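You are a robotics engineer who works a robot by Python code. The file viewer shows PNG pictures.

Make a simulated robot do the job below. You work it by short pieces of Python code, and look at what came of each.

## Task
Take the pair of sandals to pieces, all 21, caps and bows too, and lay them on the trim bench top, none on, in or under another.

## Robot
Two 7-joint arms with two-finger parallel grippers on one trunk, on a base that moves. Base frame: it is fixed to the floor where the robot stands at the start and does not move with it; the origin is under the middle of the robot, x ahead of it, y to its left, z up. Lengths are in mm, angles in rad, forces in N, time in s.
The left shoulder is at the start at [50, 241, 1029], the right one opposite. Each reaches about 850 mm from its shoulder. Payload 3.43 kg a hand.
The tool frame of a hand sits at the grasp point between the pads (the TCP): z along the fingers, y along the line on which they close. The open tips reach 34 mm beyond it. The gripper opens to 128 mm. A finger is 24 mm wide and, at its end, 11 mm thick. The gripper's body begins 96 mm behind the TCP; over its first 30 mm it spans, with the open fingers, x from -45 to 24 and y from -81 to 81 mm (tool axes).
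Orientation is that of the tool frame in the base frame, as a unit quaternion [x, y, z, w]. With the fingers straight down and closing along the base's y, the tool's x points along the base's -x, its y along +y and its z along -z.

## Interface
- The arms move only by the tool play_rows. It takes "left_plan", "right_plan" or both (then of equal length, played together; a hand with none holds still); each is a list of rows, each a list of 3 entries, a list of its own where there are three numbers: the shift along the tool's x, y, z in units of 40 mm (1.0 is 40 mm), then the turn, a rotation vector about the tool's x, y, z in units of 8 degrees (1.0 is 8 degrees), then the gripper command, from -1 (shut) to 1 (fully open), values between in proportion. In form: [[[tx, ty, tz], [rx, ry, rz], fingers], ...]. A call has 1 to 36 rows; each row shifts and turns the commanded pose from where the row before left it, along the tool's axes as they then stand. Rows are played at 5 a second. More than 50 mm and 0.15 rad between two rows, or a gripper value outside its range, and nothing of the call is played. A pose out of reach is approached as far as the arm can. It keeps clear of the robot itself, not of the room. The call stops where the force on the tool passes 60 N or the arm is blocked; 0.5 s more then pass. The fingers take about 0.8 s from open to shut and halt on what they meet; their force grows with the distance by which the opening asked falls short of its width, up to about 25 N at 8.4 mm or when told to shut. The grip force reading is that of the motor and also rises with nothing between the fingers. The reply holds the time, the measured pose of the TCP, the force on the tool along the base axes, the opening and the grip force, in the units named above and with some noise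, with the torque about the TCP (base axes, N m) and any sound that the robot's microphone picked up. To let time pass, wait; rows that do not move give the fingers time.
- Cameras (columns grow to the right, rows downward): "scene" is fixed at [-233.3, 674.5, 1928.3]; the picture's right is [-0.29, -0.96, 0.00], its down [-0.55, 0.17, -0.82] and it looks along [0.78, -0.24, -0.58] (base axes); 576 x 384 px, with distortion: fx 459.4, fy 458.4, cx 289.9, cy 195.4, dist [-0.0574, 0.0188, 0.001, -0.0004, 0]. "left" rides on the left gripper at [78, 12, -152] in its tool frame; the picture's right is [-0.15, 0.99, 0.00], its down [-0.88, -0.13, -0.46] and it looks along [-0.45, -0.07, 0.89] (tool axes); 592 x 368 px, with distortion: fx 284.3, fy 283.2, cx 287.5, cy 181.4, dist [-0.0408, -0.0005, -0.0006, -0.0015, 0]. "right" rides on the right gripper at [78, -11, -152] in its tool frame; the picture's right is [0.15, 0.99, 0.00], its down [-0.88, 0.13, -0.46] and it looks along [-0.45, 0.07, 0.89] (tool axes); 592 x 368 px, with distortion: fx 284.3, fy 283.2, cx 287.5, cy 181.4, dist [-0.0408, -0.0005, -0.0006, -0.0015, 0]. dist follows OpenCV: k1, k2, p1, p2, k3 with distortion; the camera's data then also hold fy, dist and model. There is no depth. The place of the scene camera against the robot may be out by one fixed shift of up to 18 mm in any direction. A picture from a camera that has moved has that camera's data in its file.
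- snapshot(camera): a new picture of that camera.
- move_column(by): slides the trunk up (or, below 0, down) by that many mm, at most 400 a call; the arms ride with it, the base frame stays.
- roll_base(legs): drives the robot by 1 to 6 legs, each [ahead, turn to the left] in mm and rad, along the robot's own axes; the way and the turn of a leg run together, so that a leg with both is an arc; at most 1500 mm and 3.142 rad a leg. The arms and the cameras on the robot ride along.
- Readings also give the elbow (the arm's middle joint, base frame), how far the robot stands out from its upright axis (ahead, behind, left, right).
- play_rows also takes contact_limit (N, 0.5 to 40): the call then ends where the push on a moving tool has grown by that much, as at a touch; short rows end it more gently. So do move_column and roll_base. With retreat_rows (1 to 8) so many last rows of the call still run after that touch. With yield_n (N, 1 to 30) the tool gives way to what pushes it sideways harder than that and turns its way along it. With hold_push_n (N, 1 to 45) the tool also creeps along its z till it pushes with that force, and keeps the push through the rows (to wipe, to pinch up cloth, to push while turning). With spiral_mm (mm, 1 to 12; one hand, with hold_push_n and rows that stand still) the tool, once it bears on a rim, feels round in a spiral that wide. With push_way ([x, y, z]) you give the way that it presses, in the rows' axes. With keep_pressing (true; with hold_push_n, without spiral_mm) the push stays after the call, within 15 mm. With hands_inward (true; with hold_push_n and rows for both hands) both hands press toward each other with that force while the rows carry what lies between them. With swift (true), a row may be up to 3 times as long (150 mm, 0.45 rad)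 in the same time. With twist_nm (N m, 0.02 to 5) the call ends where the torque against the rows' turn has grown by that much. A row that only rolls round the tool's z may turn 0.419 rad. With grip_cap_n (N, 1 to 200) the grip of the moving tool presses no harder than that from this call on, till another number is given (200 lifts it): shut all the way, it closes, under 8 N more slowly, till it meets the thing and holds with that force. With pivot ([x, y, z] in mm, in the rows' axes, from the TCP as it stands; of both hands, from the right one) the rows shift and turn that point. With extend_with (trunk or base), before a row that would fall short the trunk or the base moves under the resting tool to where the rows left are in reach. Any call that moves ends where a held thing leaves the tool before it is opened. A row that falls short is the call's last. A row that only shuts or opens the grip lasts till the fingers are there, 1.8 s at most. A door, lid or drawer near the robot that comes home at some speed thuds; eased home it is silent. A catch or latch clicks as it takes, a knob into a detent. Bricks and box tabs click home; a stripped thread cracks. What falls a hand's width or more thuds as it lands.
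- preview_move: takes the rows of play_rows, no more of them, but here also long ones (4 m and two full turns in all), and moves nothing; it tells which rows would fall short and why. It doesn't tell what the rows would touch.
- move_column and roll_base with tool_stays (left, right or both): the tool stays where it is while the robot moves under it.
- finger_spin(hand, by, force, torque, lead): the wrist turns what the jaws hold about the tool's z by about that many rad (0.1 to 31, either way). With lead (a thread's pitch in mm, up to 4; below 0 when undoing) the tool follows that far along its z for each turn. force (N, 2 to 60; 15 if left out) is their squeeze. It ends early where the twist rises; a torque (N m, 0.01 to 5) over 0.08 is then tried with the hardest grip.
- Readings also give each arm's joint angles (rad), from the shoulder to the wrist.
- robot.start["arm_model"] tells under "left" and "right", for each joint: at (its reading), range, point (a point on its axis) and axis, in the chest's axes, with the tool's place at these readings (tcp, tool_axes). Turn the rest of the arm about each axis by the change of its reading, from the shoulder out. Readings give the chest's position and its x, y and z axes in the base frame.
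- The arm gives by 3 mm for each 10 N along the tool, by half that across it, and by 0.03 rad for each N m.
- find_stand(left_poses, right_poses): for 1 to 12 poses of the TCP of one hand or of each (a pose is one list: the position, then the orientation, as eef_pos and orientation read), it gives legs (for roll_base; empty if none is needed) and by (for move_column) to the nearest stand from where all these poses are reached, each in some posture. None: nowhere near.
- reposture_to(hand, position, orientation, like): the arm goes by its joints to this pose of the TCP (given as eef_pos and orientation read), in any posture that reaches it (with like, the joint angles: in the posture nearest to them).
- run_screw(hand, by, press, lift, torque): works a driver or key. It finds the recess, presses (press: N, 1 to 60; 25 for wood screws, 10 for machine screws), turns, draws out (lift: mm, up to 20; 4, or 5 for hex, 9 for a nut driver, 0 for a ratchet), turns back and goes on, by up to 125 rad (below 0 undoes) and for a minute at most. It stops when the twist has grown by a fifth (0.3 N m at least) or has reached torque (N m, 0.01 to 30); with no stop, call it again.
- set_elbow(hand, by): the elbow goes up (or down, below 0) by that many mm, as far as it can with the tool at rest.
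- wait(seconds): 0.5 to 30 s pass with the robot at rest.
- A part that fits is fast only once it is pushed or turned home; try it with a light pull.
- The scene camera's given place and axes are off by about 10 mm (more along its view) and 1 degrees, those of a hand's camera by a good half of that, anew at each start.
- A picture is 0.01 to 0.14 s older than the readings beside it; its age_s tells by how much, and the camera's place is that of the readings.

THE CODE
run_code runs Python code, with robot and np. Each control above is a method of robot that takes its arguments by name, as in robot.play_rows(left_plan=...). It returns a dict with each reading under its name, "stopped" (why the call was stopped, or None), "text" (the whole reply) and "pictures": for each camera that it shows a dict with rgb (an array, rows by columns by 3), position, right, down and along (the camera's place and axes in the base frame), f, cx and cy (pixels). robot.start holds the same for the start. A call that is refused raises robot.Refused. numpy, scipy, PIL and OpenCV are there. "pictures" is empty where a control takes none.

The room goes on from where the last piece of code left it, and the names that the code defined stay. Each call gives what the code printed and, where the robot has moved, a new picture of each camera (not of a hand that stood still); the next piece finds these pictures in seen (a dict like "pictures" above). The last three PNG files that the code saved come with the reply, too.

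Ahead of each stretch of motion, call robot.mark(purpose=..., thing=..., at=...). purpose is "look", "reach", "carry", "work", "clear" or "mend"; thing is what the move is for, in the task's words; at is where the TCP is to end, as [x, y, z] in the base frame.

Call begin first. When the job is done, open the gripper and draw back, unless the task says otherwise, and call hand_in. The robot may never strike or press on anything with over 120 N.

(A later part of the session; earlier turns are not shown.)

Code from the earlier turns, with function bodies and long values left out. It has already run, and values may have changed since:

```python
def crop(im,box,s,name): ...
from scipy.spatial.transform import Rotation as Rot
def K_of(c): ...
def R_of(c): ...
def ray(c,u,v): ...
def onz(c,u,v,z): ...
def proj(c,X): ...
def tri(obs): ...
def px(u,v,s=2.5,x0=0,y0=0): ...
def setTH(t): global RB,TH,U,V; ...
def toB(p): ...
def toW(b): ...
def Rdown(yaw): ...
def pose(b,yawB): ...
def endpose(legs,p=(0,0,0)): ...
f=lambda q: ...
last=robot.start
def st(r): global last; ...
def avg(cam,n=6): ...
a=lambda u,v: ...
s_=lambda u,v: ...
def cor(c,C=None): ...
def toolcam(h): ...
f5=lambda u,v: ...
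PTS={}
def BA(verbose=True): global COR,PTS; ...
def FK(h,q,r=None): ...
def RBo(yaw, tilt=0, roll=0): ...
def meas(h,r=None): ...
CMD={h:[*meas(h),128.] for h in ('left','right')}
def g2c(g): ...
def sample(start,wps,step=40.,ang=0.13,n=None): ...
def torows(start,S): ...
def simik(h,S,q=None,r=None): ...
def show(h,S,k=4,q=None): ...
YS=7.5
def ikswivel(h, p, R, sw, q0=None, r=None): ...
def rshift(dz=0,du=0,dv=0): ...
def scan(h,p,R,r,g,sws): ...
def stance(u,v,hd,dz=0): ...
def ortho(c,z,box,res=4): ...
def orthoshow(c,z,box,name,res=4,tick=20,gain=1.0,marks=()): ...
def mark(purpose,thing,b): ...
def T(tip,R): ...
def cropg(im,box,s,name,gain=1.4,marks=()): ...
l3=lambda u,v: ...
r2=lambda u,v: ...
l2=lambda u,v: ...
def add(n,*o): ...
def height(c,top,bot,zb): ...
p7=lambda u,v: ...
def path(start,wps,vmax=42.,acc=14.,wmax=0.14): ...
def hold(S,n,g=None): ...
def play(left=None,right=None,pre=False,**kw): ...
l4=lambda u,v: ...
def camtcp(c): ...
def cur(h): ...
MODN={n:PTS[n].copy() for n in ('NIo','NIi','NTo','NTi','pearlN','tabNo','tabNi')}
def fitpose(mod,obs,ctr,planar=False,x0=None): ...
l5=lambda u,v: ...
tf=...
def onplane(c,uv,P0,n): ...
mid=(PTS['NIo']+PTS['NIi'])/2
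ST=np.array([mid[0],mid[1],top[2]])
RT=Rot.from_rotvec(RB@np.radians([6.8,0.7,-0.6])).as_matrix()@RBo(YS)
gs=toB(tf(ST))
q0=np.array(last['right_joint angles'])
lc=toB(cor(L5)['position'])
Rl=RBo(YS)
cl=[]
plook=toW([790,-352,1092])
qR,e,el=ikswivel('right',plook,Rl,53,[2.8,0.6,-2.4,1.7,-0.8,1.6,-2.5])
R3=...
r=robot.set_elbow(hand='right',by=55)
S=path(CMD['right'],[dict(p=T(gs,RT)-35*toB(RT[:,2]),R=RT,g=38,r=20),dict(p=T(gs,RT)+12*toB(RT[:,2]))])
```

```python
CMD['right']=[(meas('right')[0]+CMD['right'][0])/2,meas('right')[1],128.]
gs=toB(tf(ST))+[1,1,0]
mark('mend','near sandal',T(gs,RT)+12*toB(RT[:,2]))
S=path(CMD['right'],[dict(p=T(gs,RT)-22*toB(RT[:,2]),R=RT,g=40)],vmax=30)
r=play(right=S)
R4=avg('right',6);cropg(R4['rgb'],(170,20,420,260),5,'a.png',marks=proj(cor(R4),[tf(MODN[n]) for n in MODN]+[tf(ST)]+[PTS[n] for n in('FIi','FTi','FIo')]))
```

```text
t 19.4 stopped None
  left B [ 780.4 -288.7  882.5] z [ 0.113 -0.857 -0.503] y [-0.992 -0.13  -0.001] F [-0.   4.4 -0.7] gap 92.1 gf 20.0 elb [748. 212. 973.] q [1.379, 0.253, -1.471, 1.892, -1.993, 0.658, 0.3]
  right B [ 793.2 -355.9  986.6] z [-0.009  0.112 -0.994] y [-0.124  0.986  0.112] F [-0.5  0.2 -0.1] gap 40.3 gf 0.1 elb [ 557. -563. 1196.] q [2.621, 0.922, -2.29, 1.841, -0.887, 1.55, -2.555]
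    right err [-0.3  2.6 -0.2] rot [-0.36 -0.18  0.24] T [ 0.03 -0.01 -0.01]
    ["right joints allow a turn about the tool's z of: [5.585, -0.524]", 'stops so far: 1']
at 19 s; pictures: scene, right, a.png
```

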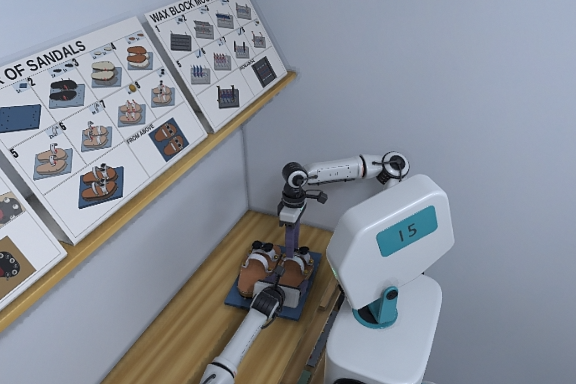

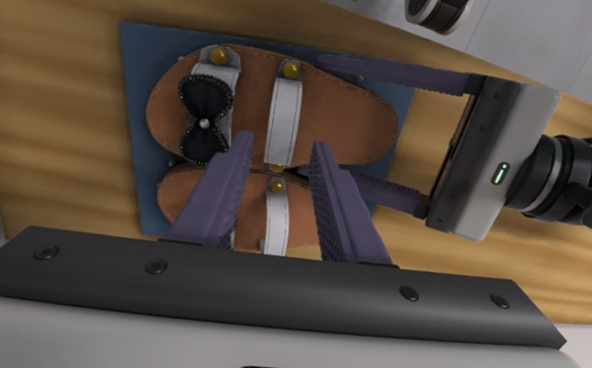

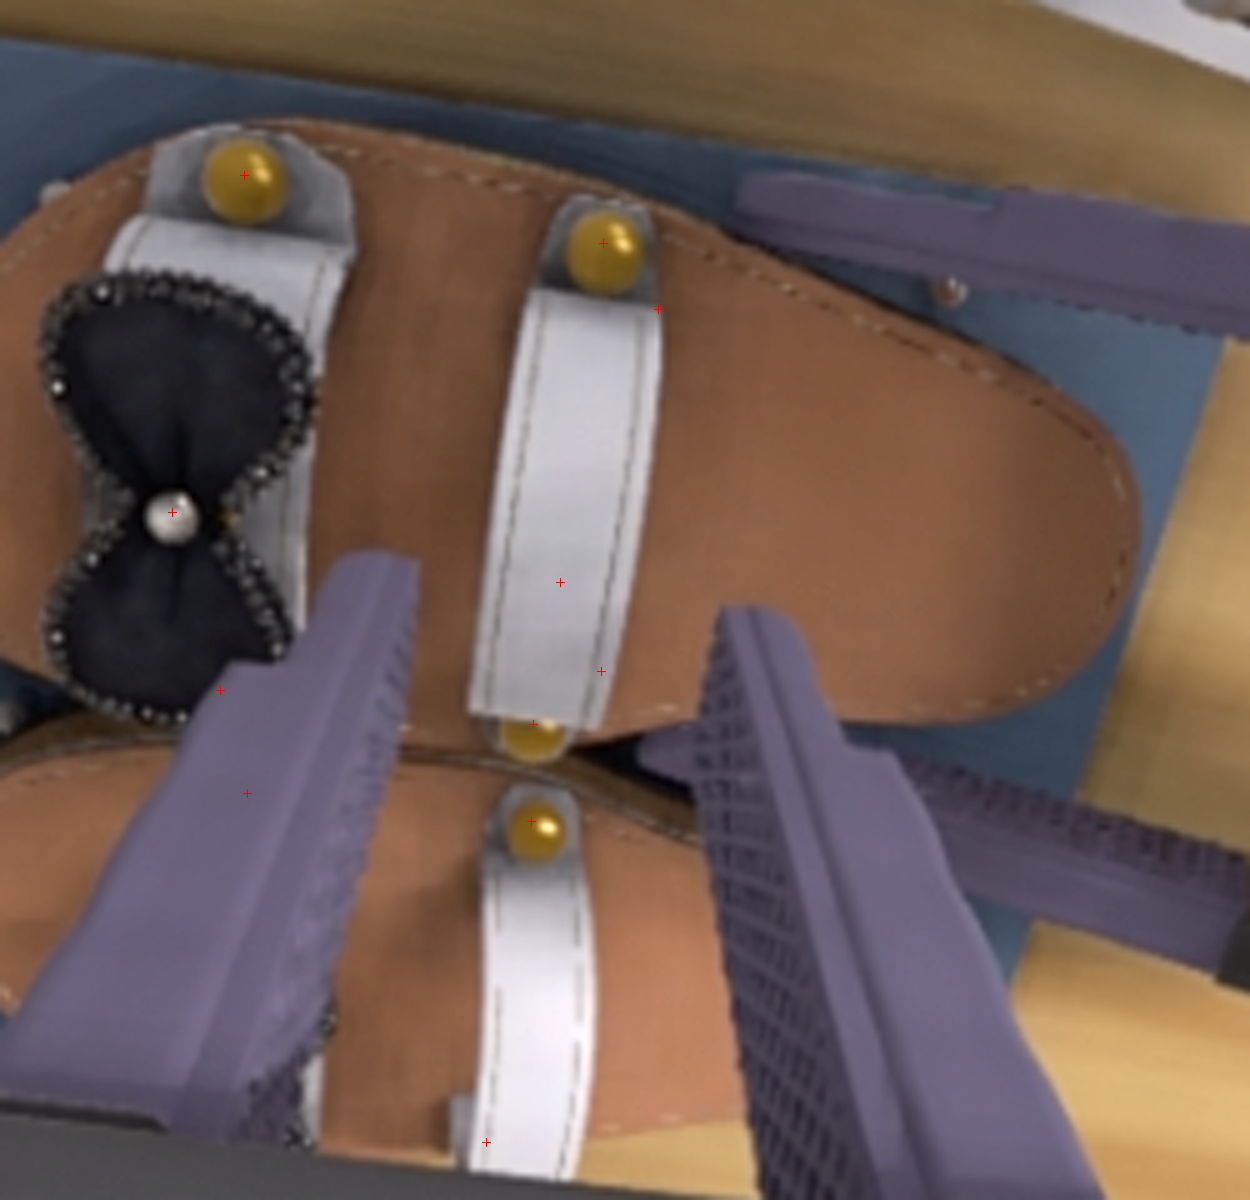

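```python
print(last['stands out'],toB(last['chest position']))
for c,pts in ((cor(R3),[(74,3),(76,100),(79,170)]),):
    print([np.round(toB(onz(c,*p,820)),1) for p in pts])
for Rt in (RT,RBo(YS),RBo(YS,-12)):
    S=path(CMD['right'],[dict(p=T(gs,Rt)+10*toB(Rt[:,2]),R=Rt)]);show('right',S,10)
cropg(avg('scene',3)['rgb'],(330,110,450,220),8,'a.png',gain=1)
```

```text
[447.0, 280.0, 351.0, 552.0] [ 399.03264512  -86.75037824 1030.4       ]
[array([ 755.3, -642.3,  820. ]), array([ 885., -644.,  820.]), array([1004.4, -645.3,  820. ])]
   2 [ 793. -355.  955.] [ 2.59  0.95 -2.32  1.91 -0.93  1.47 -2.53] 0.1 [ 562. -572. 1187.]
   2 [ 793. -352.  955.] [ 2.59  0.87 -2.32  1.93 -0.97  1.49 -2.48] 0.2 [ 571. -554. 1205.]
   3 [ 798. -351.  955.] [ 2.48  0.74 -2.32  1.73 -0.84  1.62 -2.58] 0.1 [ 607. -525. 1211.]
at 19 s; pictures: a.png
```

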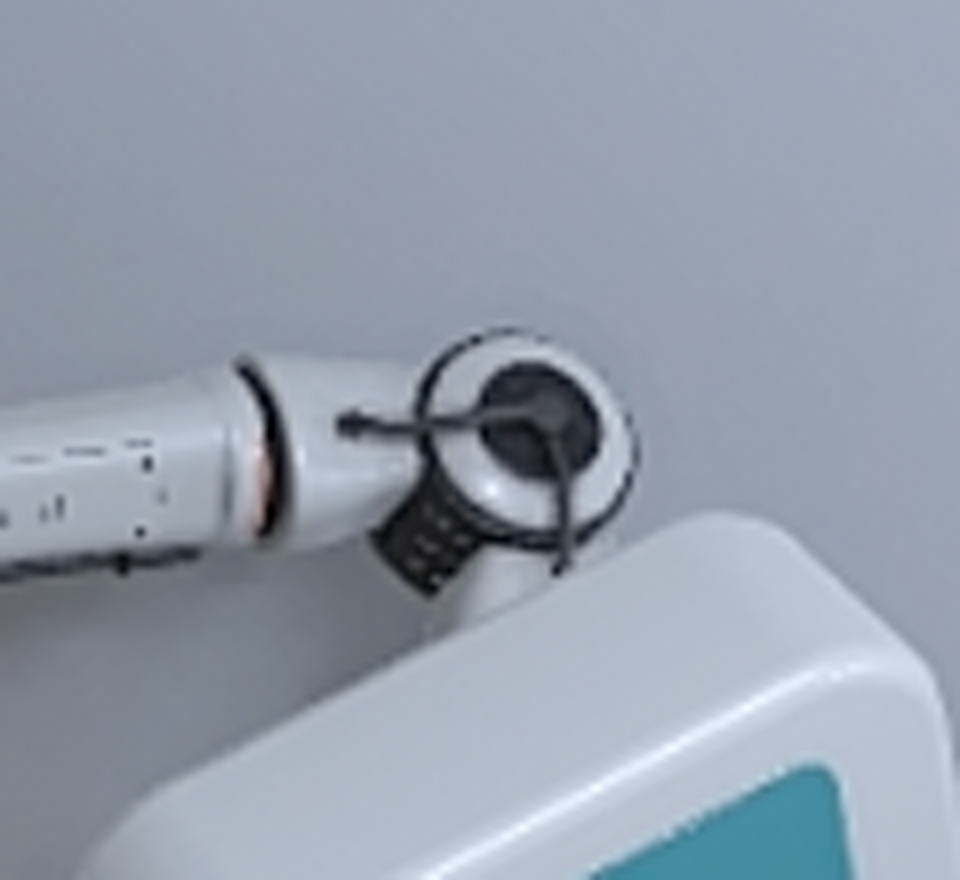

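```python
RG=RBo(YS,-17)
gs=toB(tf(ST))+[1.5,0.5,0]
CMD['right']=[*meas('right'),40.]
S=path(CMD['right'],[dict(p=T(gs,RG)-17*toB(RG[:,2]),R=RG,r=8),dict(p=T(gs,RG)+13*toB(RG[:,2]),v=12)])
show('right',S,2)
if play(right=S,pre=True):
    r=play(right=S);print(r['stands out'])
    R5=avg('right',4);cropg(R5['rgb'],(170,20,420,260),4.5,'a.png',marks=proj(cor(R5),[tf(MODN[n]) for n in MODN]+[tf(ST)]))
    L6=avg('left',4);cropg(L6['rgb'],(130,0,450,200),4,'b.png')
```

```text
1 [ 800. -354.  984.] [ 2.55  0.8  -2.29  1.73 -0.83  1.63 -2.59] 0.1 [ 586. -541. 1210.]
   3 [ 807. -351.  979.] [ 2.45  0.66 -2.3   1.57 -0.78  1.74 -2.64] 0.0 [ 622. -506. 1217.]
   5 [ 802. -351.  961.] [ 2.43  0.68 -2.32  1.62 -0.79  1.7  -2.62] 0.3 [ 623. -511. 1212.]
   6 [ 799. -352.  951.] [ 2.42  0.69 -2.32  1.65 -0.8   1.68 -2.61] 0.2 [ 623. -514. 1209.]
7 rows: every row is in reach
t 21.2 stopped None
  left B [ 780.4 -288.5  882.2] z [ 0.113 -0.857 -0.503] y [-0.992 -0.13  -0.001] F [-0.1  3.1 -1. ] gap 92.1 gf 20.1 elb [747. 215. 973.] q [1.382, 0.253, -1.47, 1.894, -1.99, 0.66, 0.3]
  right B [ 800.2 -353.3  950.9] z [-0.296 -0.035 -0.955] y [-0.127  0.992  0.003] F [-0.2 -0.2 -0.1] gap 40.3 gf 0.0 elb [ 628. -525. 1186.] q [2.342, 0.735, -2.196, 1.63, -0.86, 1.752, -2.56]
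    right err [ 0.7 -1.8 -0.4] rot [ 0.14  0.36 -0.21] T [-0.03  0.01 -0.01]
    ["right joints allow a turn about the tool's z of: [5.76, -0.524]", 'stops so far: 1']
[528.0, 280.0, 351.0, 511.0]
at 21 s; pictures: scene, right, a.png, b.png
```

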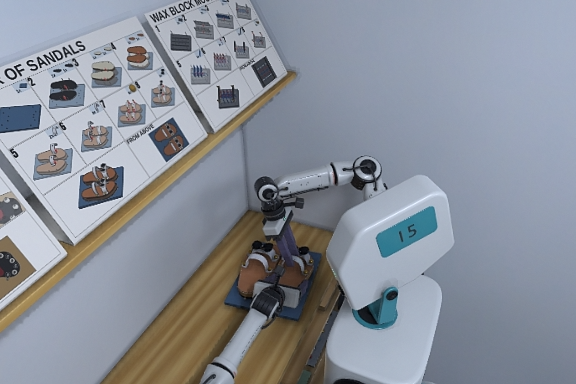

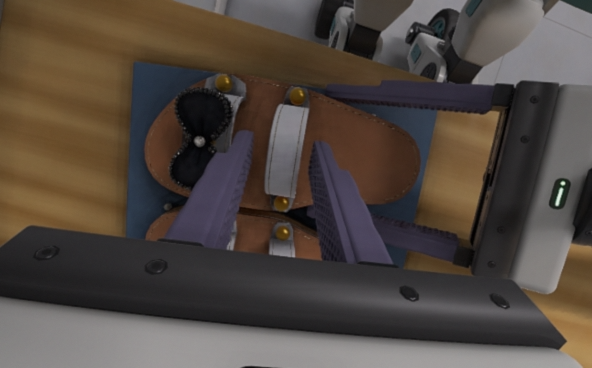

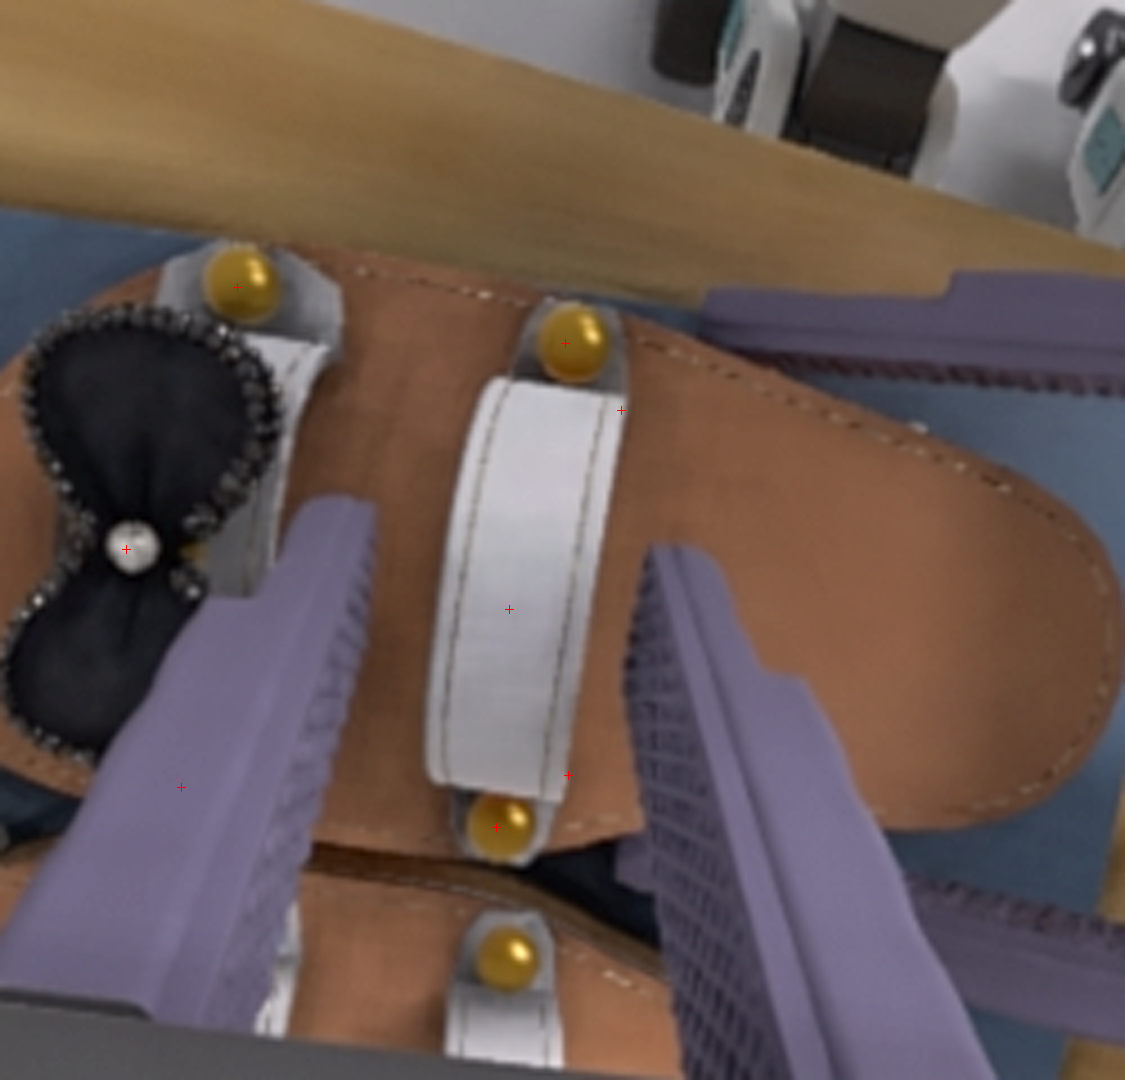

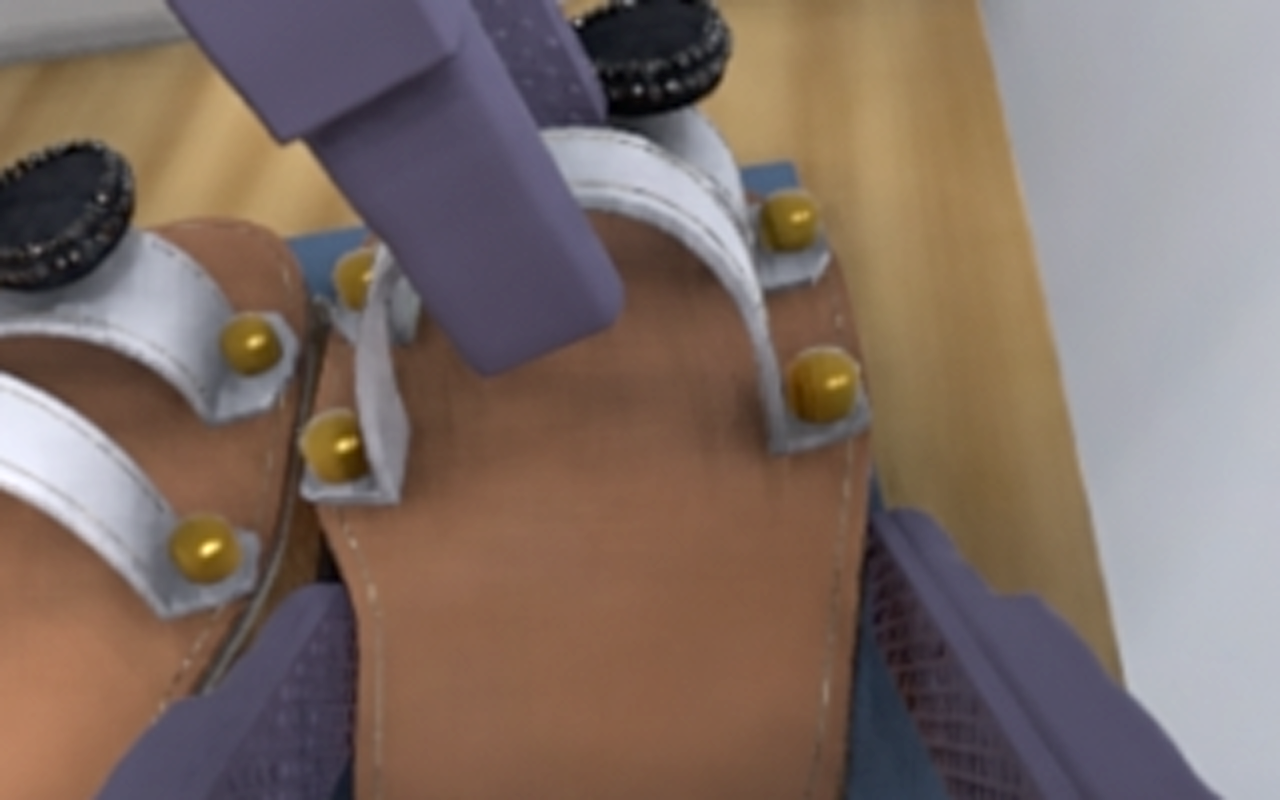

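```python
ey=np.array([-np.sin(np.radians(YS)),np.cos(np.radians(YS)),0]);ex=np.array([ey[1],-ey[0],0]);ez=np.array([0,0,1.])
p=cur('right')+2.5*ey
S=[(toW(p),RG,28.),(toW(p),RG,0.),(toW(p),RG,0.),(toW(p+ey*2+ez*1),RG,0.),(toW(p+ey*4.5+ez*2),RG,0.),(toW(p+ey*6.7+ez*3),RG,0.)]
r=play(right=S+hold(S,2))
L7=avg('left',4);cropg(L7['rgb'],(130,0,450,260),4,'a.png')
```

```text
t 23.0 stopped None
  left B [ 779.4 -287.4  884.1] z [ 0.117 -0.854 -0.507] y [-0.991 -0.135 -0.001] F [-0.4  7.  -0.2] gap 92.0 gf 24.1 elb [747. 214. 973.] q [1.384, 0.255, -1.468, 1.899, -1.995, 0.667, 0.311]
  right B [ 798.7 -347.6  953.4] z [-0.295 -0.054 -0.954] y [-0.126  0.992 -0.017] F [ 0.1 -6.7 -2.4] gap 21.0 gf 25.4 elb [ 632. -521. 1191.] q [2.344, 0.714, -2.187, 1.637, -0.86, 1.756, -2.534]
    right err [ 0.4 -5.2 -0.9] rot [-1.01  0.28 -0.29] T [-0.49 -0.1   0.07]
    ["right joints allow a turn about the tool's z of: [5.585, -0.524]", 'stops so far: 1']
at 23 s; pictures: scene, right, a.png
```

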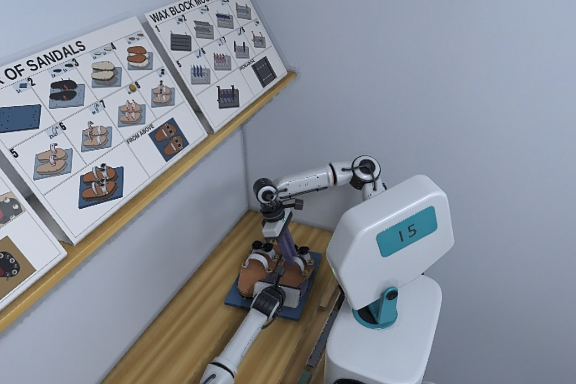

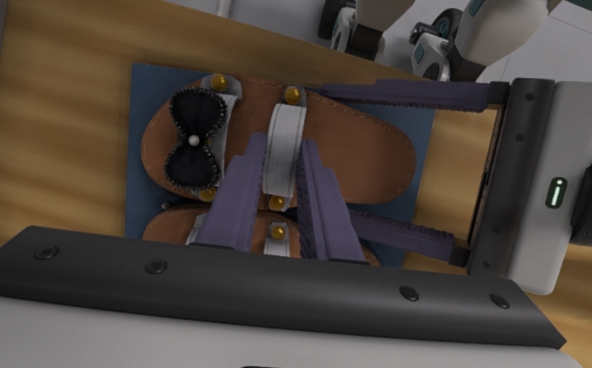

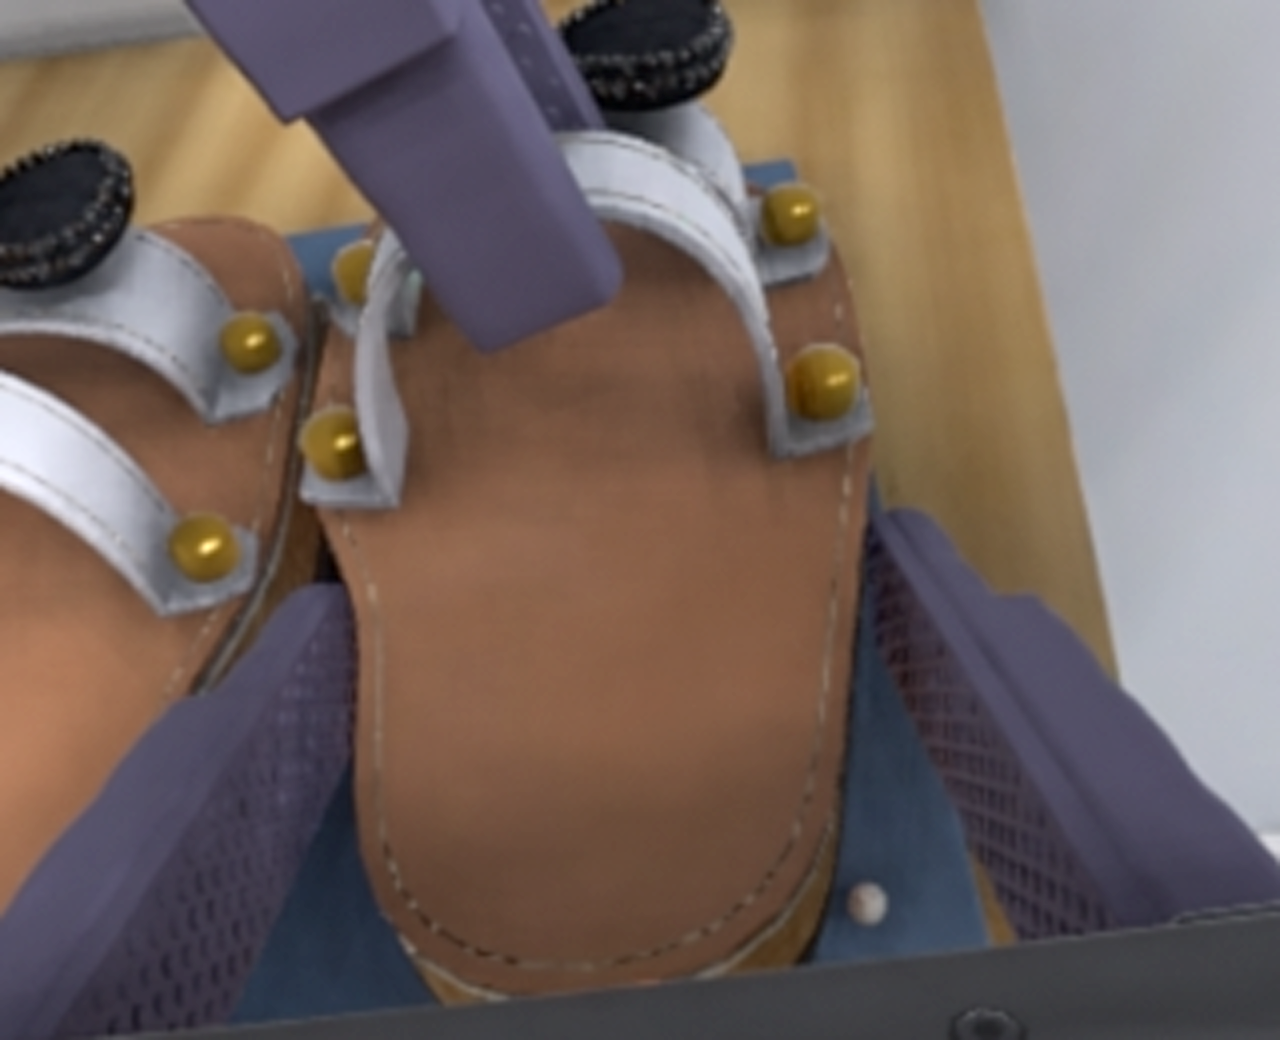

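```python
pl,Rl_=meas('left');H=pl+Rl_@[9,0,32]
pr,Rr=meas('right');pr=pr+toW(-1.0*ey)
Q=Rot.from_rotvec(toW(ex)*np.radians(-5.3)).as_matrix()
tgt=H+Q@(pr-H)
# the command chain differs from the reading by the bias seen before gripping
bias=toW([0.7,-1.8,-0.4])
S=path(CMD['right'],[dict(p=toB(tgt-bias),R=Q@Rr,v=9)])
print(np.round(toB(tgt)),np.round(cur('right')))
if play(right=S,pre=True):
    r=play(right=S+hold(S,2))
    L8=avg('left',4);cropg(L8['rgb'],(130,0,450,260),4,'a.png')
```

```text
[ 798. -341.  956.] [ 798. -342.  954.]
4 rows: every row is in reach
t 24.3 stopped None
  left B [ 779.3 -290.3  884.6] z [ 0.116 -0.857 -0.503] y [-0.991 -0.134 -0.001] F [-1.1  3.5  0.9] gap 90.8 gf 22.4 elb [749. 210. 973.] q [1.381, 0.251, -1.468, 1.897, -2.0, 0.663, 0.311]
  right B [ 798.5 -343.2  955.5] z [-0.283 -0.139 -0.949] y [-0.113  0.987 -0.111] F [ 1.2 -2.9 -3.1] gap 21.0 gf 25.4 elb [ 638. -503. 1209.] q [2.368, 0.648, -2.215, 1.651, -0.874, 1.761, -2.478]
    right err [ 1.4 -3.7 -0.8] rot [-0.09 -0.09 -0.67] T [-0.18 -0.11 -0.05]
    ["right joints allow a turn about the tool's z of: [5.585, -0.698]", 'stops so far: 1']
at 24 s; pictures: scene, right, a.png
```

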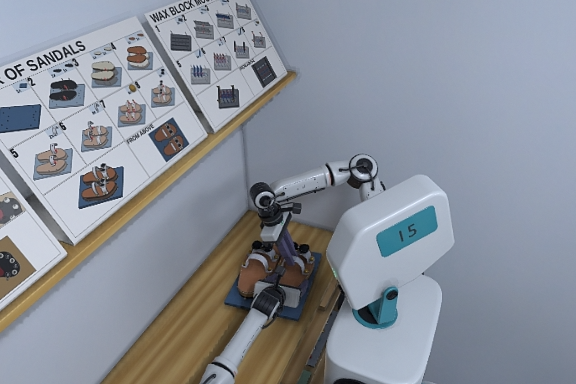

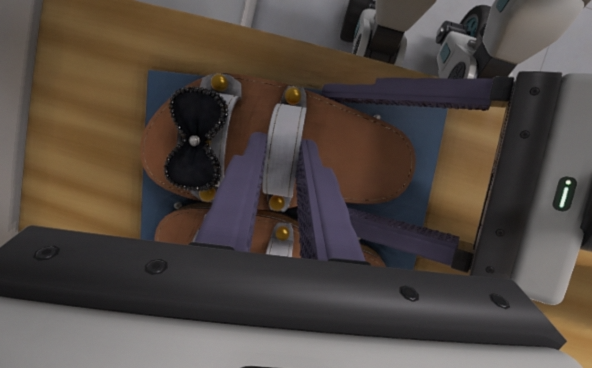

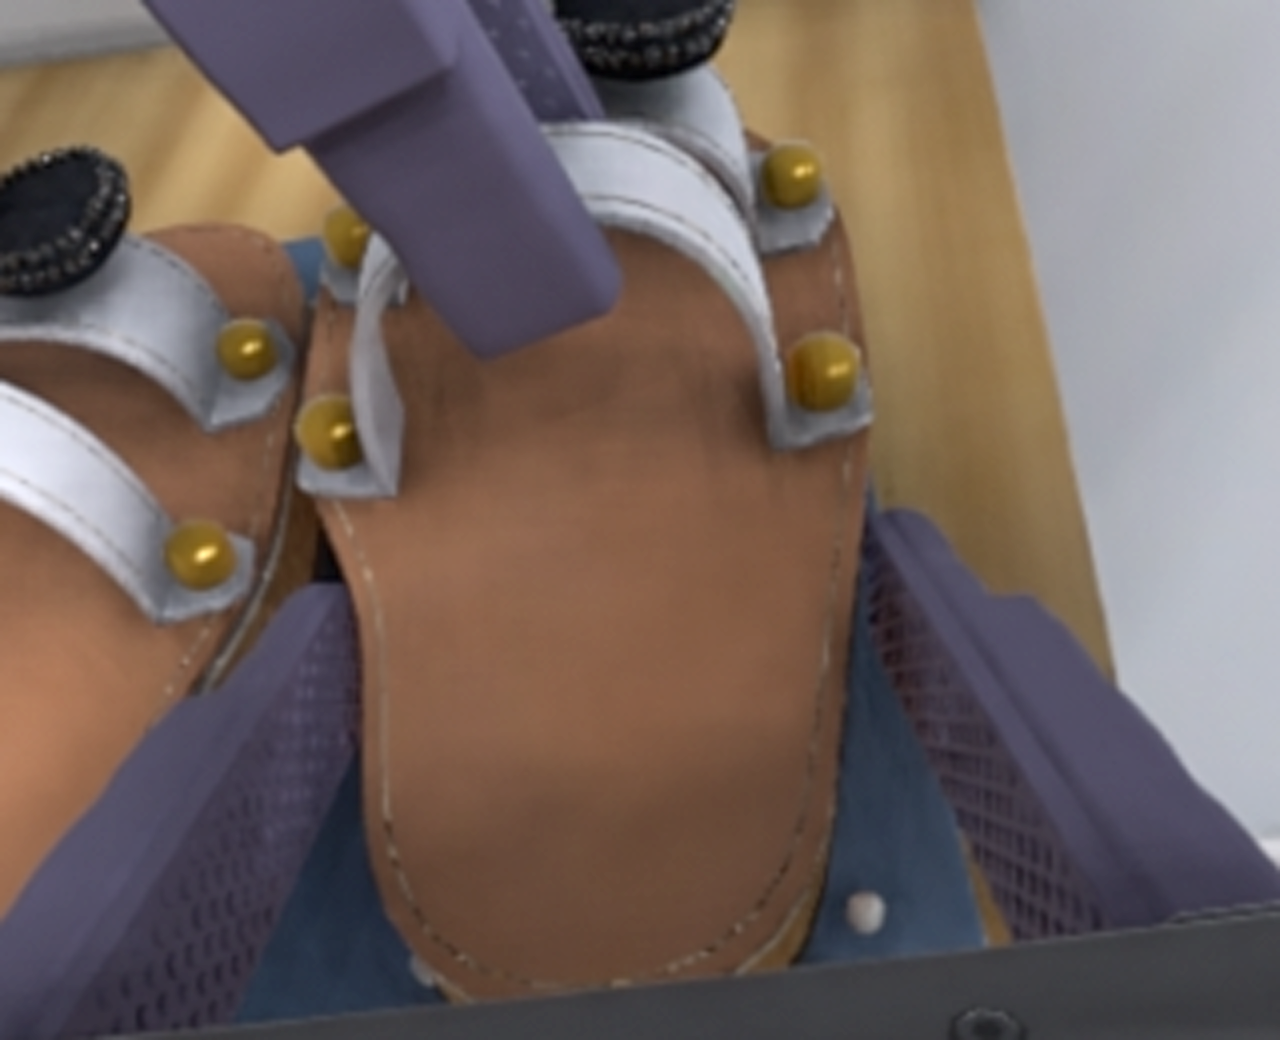

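```python
l8=lambda u,v:(L8,*px(u,v,4,130,0))
tf=fitpose(MODN,[('NIo',l8(823,371)),('NIi',l8(333,432)),('NTo',l8(792,175)),('NTi',l8(353,235)),('tabNo',l8(776,448)),('tabNi',l8(397,495))],toW([785,-325,850]))
for n,b in (('toe',[815,-470,832]),('heel',[775,-236,832]),('inner',[852,-400,832]),('outer',[738,-380,832])): print(n,np.round(toB(tf(toW(b))),1))
ref0=np.array([mid[0],mid[1],832.]);ref=tf(ref0);print(toB(ref))
def rigid(Sv,ref,R0v,h):
    p,R,g=CMD[h];return [(q+(Rv@R0v.T)@(p-ref),Rv@R0v.T@R,g) for q,Rv,_ in Sv]
yawnow=np.degrees(np.arctan2(*toB(tf(MODN['NIi'])-tf(MODN['NIo']))[[1,0]]));print(yawnow)
Rv0=RBo(yawnow)
Sv=path([ref,Rv0,0],[dict(p=toB(ref)+[-15,110,5],r=40),dict(p=[747,-54,845],R=RBo(0),r=14),dict(p=[747,-54,826],v=8)],vmax=30,acc=8)
SLc,SRc=rigid(Sv,ref,Rv0,'left'),rigid(Sv,ref,Rv0,'right')
print([np.round(toB(s[0])).tolist() for s in Sv]);show('left',SLc,5);show('right',SRc,5);play(left=SLc,right=SRc,pre=True)
```

```text
shift [ 1.3 -7.2 19. ] rot [ 0. -0. -1.] res [ 0.1  0.1  0.2  0.3 -0.1  0.1  0.1 -0.2  0.  -0.3 -0.3 -0.1]
toe [ 813.8 -477.7  851. ]
heel [ 777.8 -243.   851. ]
inner [ 852.  -408.3  851. ]
outer [ 738.4 -386.4  851. ]
[ 789.42290391 -350.15942137  850.99932046]
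6.265228178771985
[[788.0, -342.0, 851.0], [786.0, -325.0, 852.0], [783.0, -301.0, 853.0], [779.0, -272.0, 855.0], [775.0, -243.0, 855.0], [770.0, -214.0, 854.0], [766.0, -184.0, 853.0], [762.0, -155.0, 851.0], [758.0, -126.0, 849.0], [753.0, -97.0, 848.0], [750.0, -74.0, 846.0], [748.0, -60.0, 844.0], [747.0, -56.0, 839.0], [747.0, -54.0, 832.0], [747.0, -54.0, 826.0]]
   4 [ 765. -183.  888.] [ 1.38  0.62 -1.46  2.17 -1.84  0.62  0.17] 0.2 [707. 318. 981.]
   9 [748. -36. 880.] [ 1.26  1.15 -1.34  2.28 -1.12  0.69 -0.68] 0.0 [588. 428. 988.]
   14 [744.   7. 859.] [ 1.15  1.28 -1.31  2.24 -0.95  0.75 -0.97] 0.1 [550. 444. 990.]
   4 [ 782. -232.  960.] [ 2.33  0.4  -2.11  1.62 -0.72  1.68 -2.29] 0.2 [ 667. -434. 1223.]
   9 [762. -87. 953.] [ 2.27  0.03 -2.02  1.41 -0.57  1.61 -2.06] 0.2 [ 691. -321. 1223.]
   14 [756. -44. 931.] [ 2.23 -0.09 -2.01  1.33 -0.56  1.57 -2.  ] 0.1 [ 697. -284. 1210.]
15 rows: every row is in reach
at 24 s; pictures: scene
```

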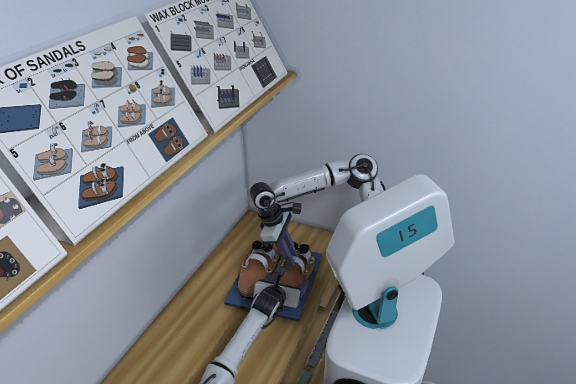

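```python
mark('carry','near sandal',toB(SRc[-1][0])-[0,0,6])
r=play(left=SLc,right=SRc)
if r['stopped'] is None:
    SL=path(CMD['left'],[dict(p=cur('left')-[0,0,10],v=2.5)]);SR=path(CMD['right'],[dict(p=cur('right')-[0,0,10],v=2.5)])
    r=play(left=SL,right=SR,contact_limit=5)
    L9=avg('left',4);R9=avg('right',4);cropg(L9['rgb'],(130,0,450,260),4,'a.png');cropg(R9['rgb'],(120,40,450,260),4,'b.png')
```

```text
t 27.7 stopped None
  left B [744.    6.7 859. ] z [ 0.026 -0.863 -0.504] y [-1.    -0.031  0.001] F [ 1.7  5.2 -1.2] gap 89.8 gf 24.8 elb [550. 445. 987.] q [1.119, 1.274, -1.264, 2.25, -0.981, 0.754, -0.935]
  right B [757.8 -46.1 931.4] z [-0.302 -0.117 -0.946] y [-0.016  0.993 -0.118] F [-1.4 -5.4 -2.2] gap 21.1 gf 24.5 elb [ 697. -284. 1208.] q [2.225, -0.089, -2.016, 1.316, -0.559, 1.583, -2.007]
    left err [ 0.3 -0.   0.5] rot [0.25 0.06 0.54] T [0.07 0.09 0.11]
    right err [ 2.  -1.8  0.1] rot [-0.51  0.28 -0.08] T [-0.37 -0.05  0.05]
    ["left joints allow a turn about the tool's z of: [2.094, -4.538]", "right joints allow a turn about the tool's z of: [1.571, -1.222]", 'stops so far: 1']
t 29.4 stopped stopped in row 4 (left hand): the force on the tool changed by as much as was asked; the commanded pose now lies on the row's line, as far along as the tool got
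  left B [742.2   9.5 848.6] z [ 0.029 -0.865 -0.501] y [-1.    -0.031 -0.005] F [-0.6  5.9  1.1] gap 88.7 gf 21.9 elb [545. 444. 985.] q [1.089, 1.281, -1.271, 2.248, -0.983, 0.737, -0.974]
  right B [756.7 -45.9 921.9] z [-0.303 -0.118 -0.946] y [-0.013  0.993 -0.12 ] F [ 0.8 -4.8 -0.5] gap 21.1 gf 25.2 elb [ 699. -284. 1206.] q [2.213, -0.086, -2.021, 1.339, -0.572, 1.557, -1.997]
    left err [-1.5  2.7  0.1] rot [ 0.1  -0.27  0.56] T [ 0.   -0.06  0.04]
    right err [ 0.8 -1.6  0.6] rot [-0.64  0.31 -0.22] T [-0.28 -0.01 -0.05]
    ["left joints allow a turn about the tool's z of: [2.094, -4.538]", "right joints allow a turn about the tool's z of: [1.571, -1.222]", 'heard: pop, pop', 'stops so far: 1', "stopped in row 4 (left hand): the force on the tool changed by as much as was asked; the commanded pose now lies on the row's line, as far along as the tool got"]
at 29 s; pictures: scene, right, left, a.png, b.png
```

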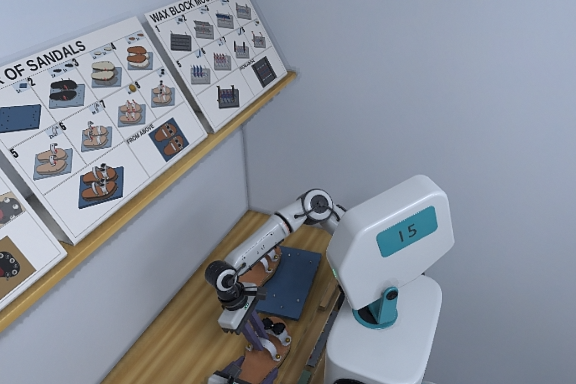

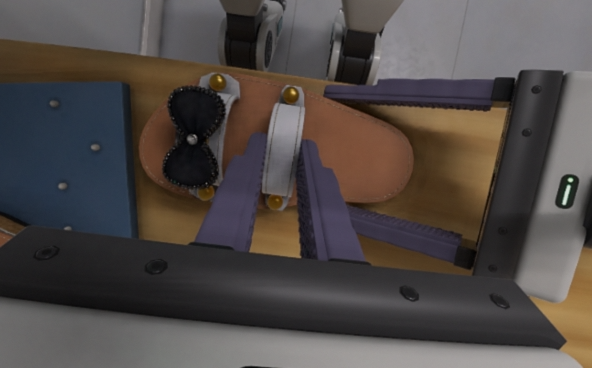

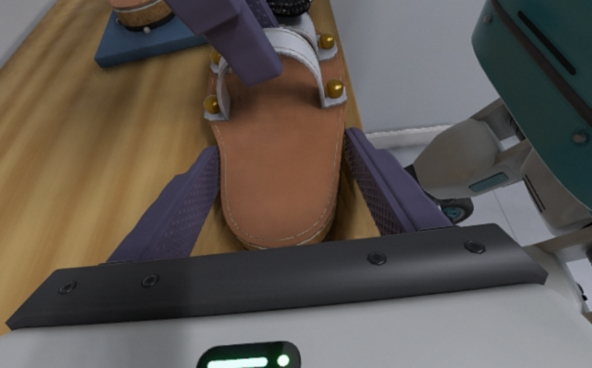

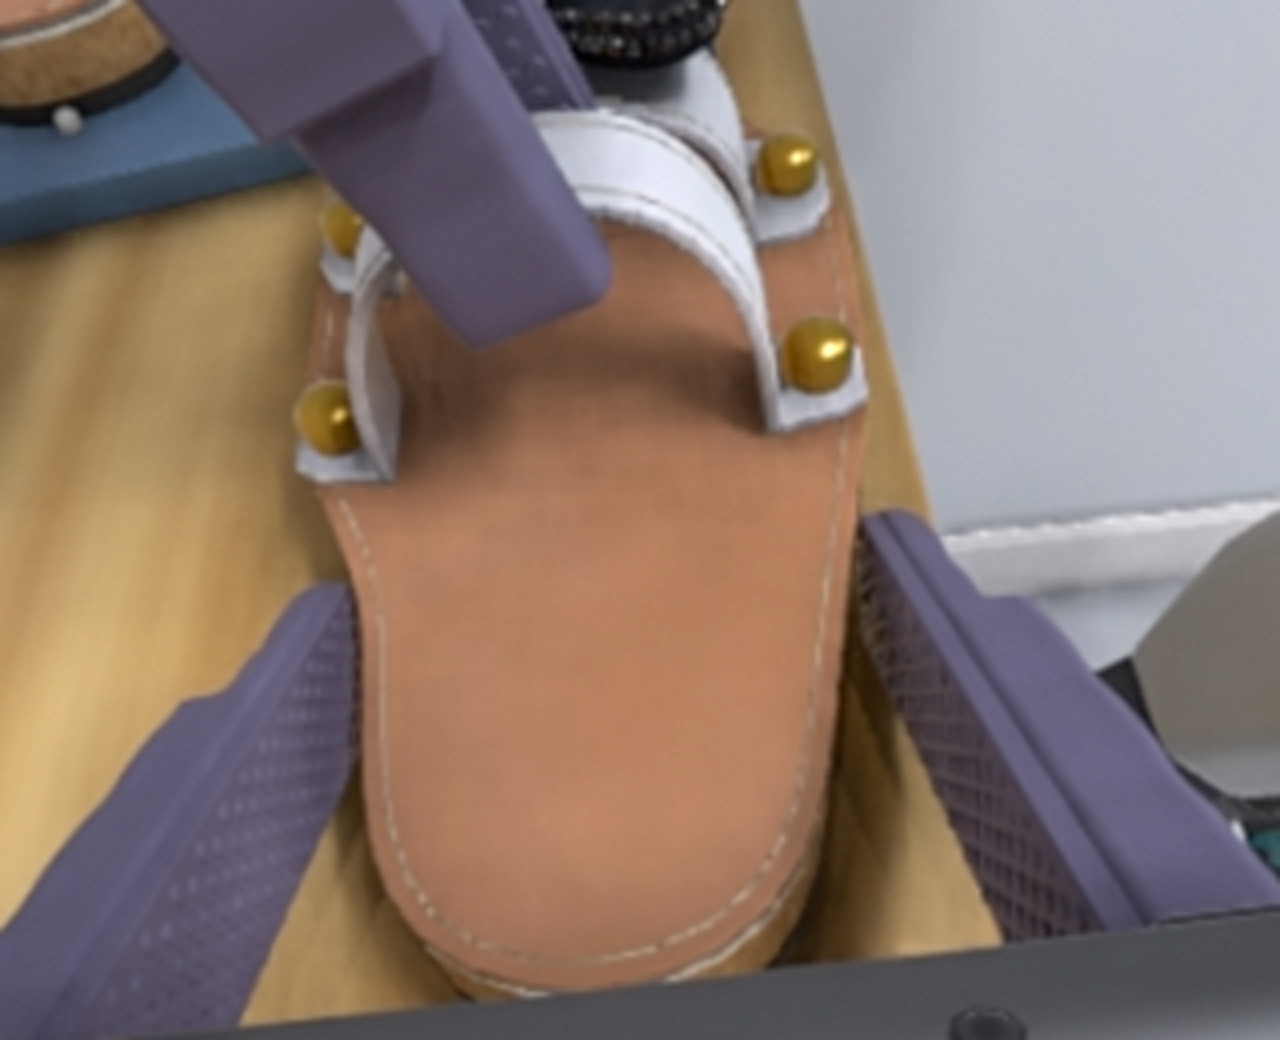

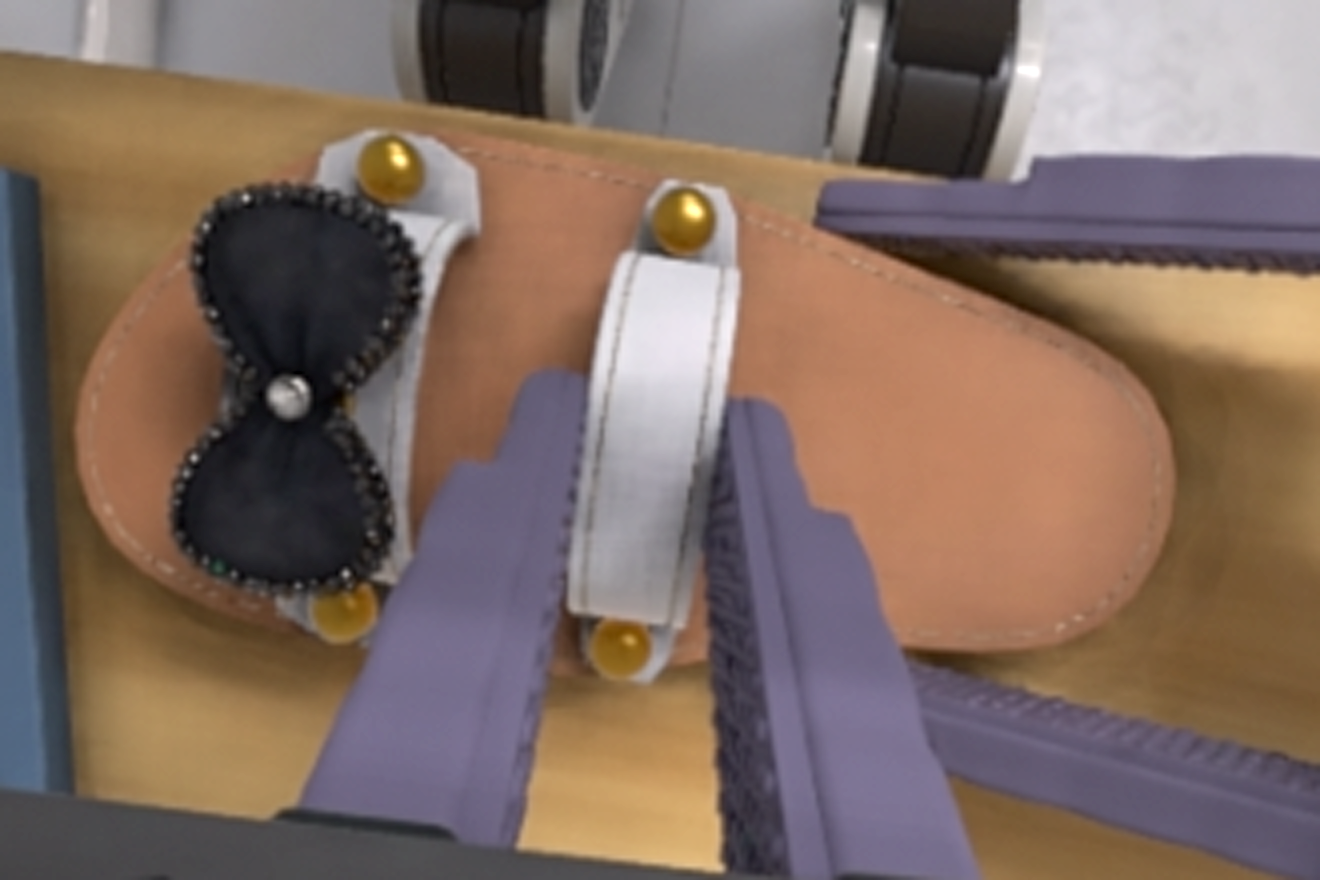

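```python
l9=lambda u,v:(L9,*px(u,v,4,130,0));r9=lambda u,v:(R9,*px(u,v,4,120,40))
ob=[('NIo',l9(818,354)),('NIi',l9(330,418)),('NTo',l9(788,166)),('NTi',l9(349,229)),('tabNo',l9(771,430)),('tabNi',l9(393,480)),('NIo',r9(683,219)),('NIi',r9(621,650)),('NTo',r9(390,170)),('NTi',r9(345,611)),('pearlN',r9(289,397))]
tf=fitpose(MODN,ob,ref0,x0=np.array([-40,290,-12,0,0,-0.1]))
for n in ('NIo','NIi','NTo','NTi'):
    X,e=tri([(cor(o[0]),o[1],o[2]) for m,o in ob if m==n]);print(n,np.round(toB(X),1),np.round(toB(tf(MODN[n])),1),e)
for n,b in (('toe',[815,-470,832]),('heel',[775,-236,832]),('inner',[852,-400,832]),('outer',[738,-380,832])): print(n,np.round(toB(tf(toW(b))),1))
cropg(L9['rgb'],(190,20,360,140),8,'a.png',gain=1.2);cropg(L8['rgb'],(190,20,360,140),8,'b.png',gain=1.6)
```

```text
shift [-39.5 290.4 -14.4] rot [ 1.1  0.  -6.8] res [-0.3  0.1 -0.6  0.6 -0.8 -0.  -0.1 -0.2 -0.3 -0.1 -0.9  0.2 -0.5 -1.
  0.2 -1.3  0.5 -0.5 -0.  -0.4 -0.2 -0.2]
NIo [705.  -53.  854.7] [704.6 -53.5 854.2] [array([-0.7,  0.1]), array([ 0.1, -0.6])]
NIi [793.5 -53.1 854.6] [793.3 -52.9 854.3] [array([-1.1,  0.1]), array([-0.1, -0.9])]
NTo [ 703.1 -113.5  852.6] [ 703.3 -112.9  853.1] [array([-0.7,  0.1]), array([ 0. , -0.7])]
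NTi [ 795.8 -113.1  852.9] [ 795.6 -113.   853.1] [array([-0.3,  0. ]), array([-0. , -0.2])]
toe [ 760.3 -181.8  815.3]
heel [748.3  55.2 819.6]
inner [ 805.3 -116.7  816.5]
outer [694.5 -83.3 817. ]
at 29 s; pictures: a.png, b.png
```

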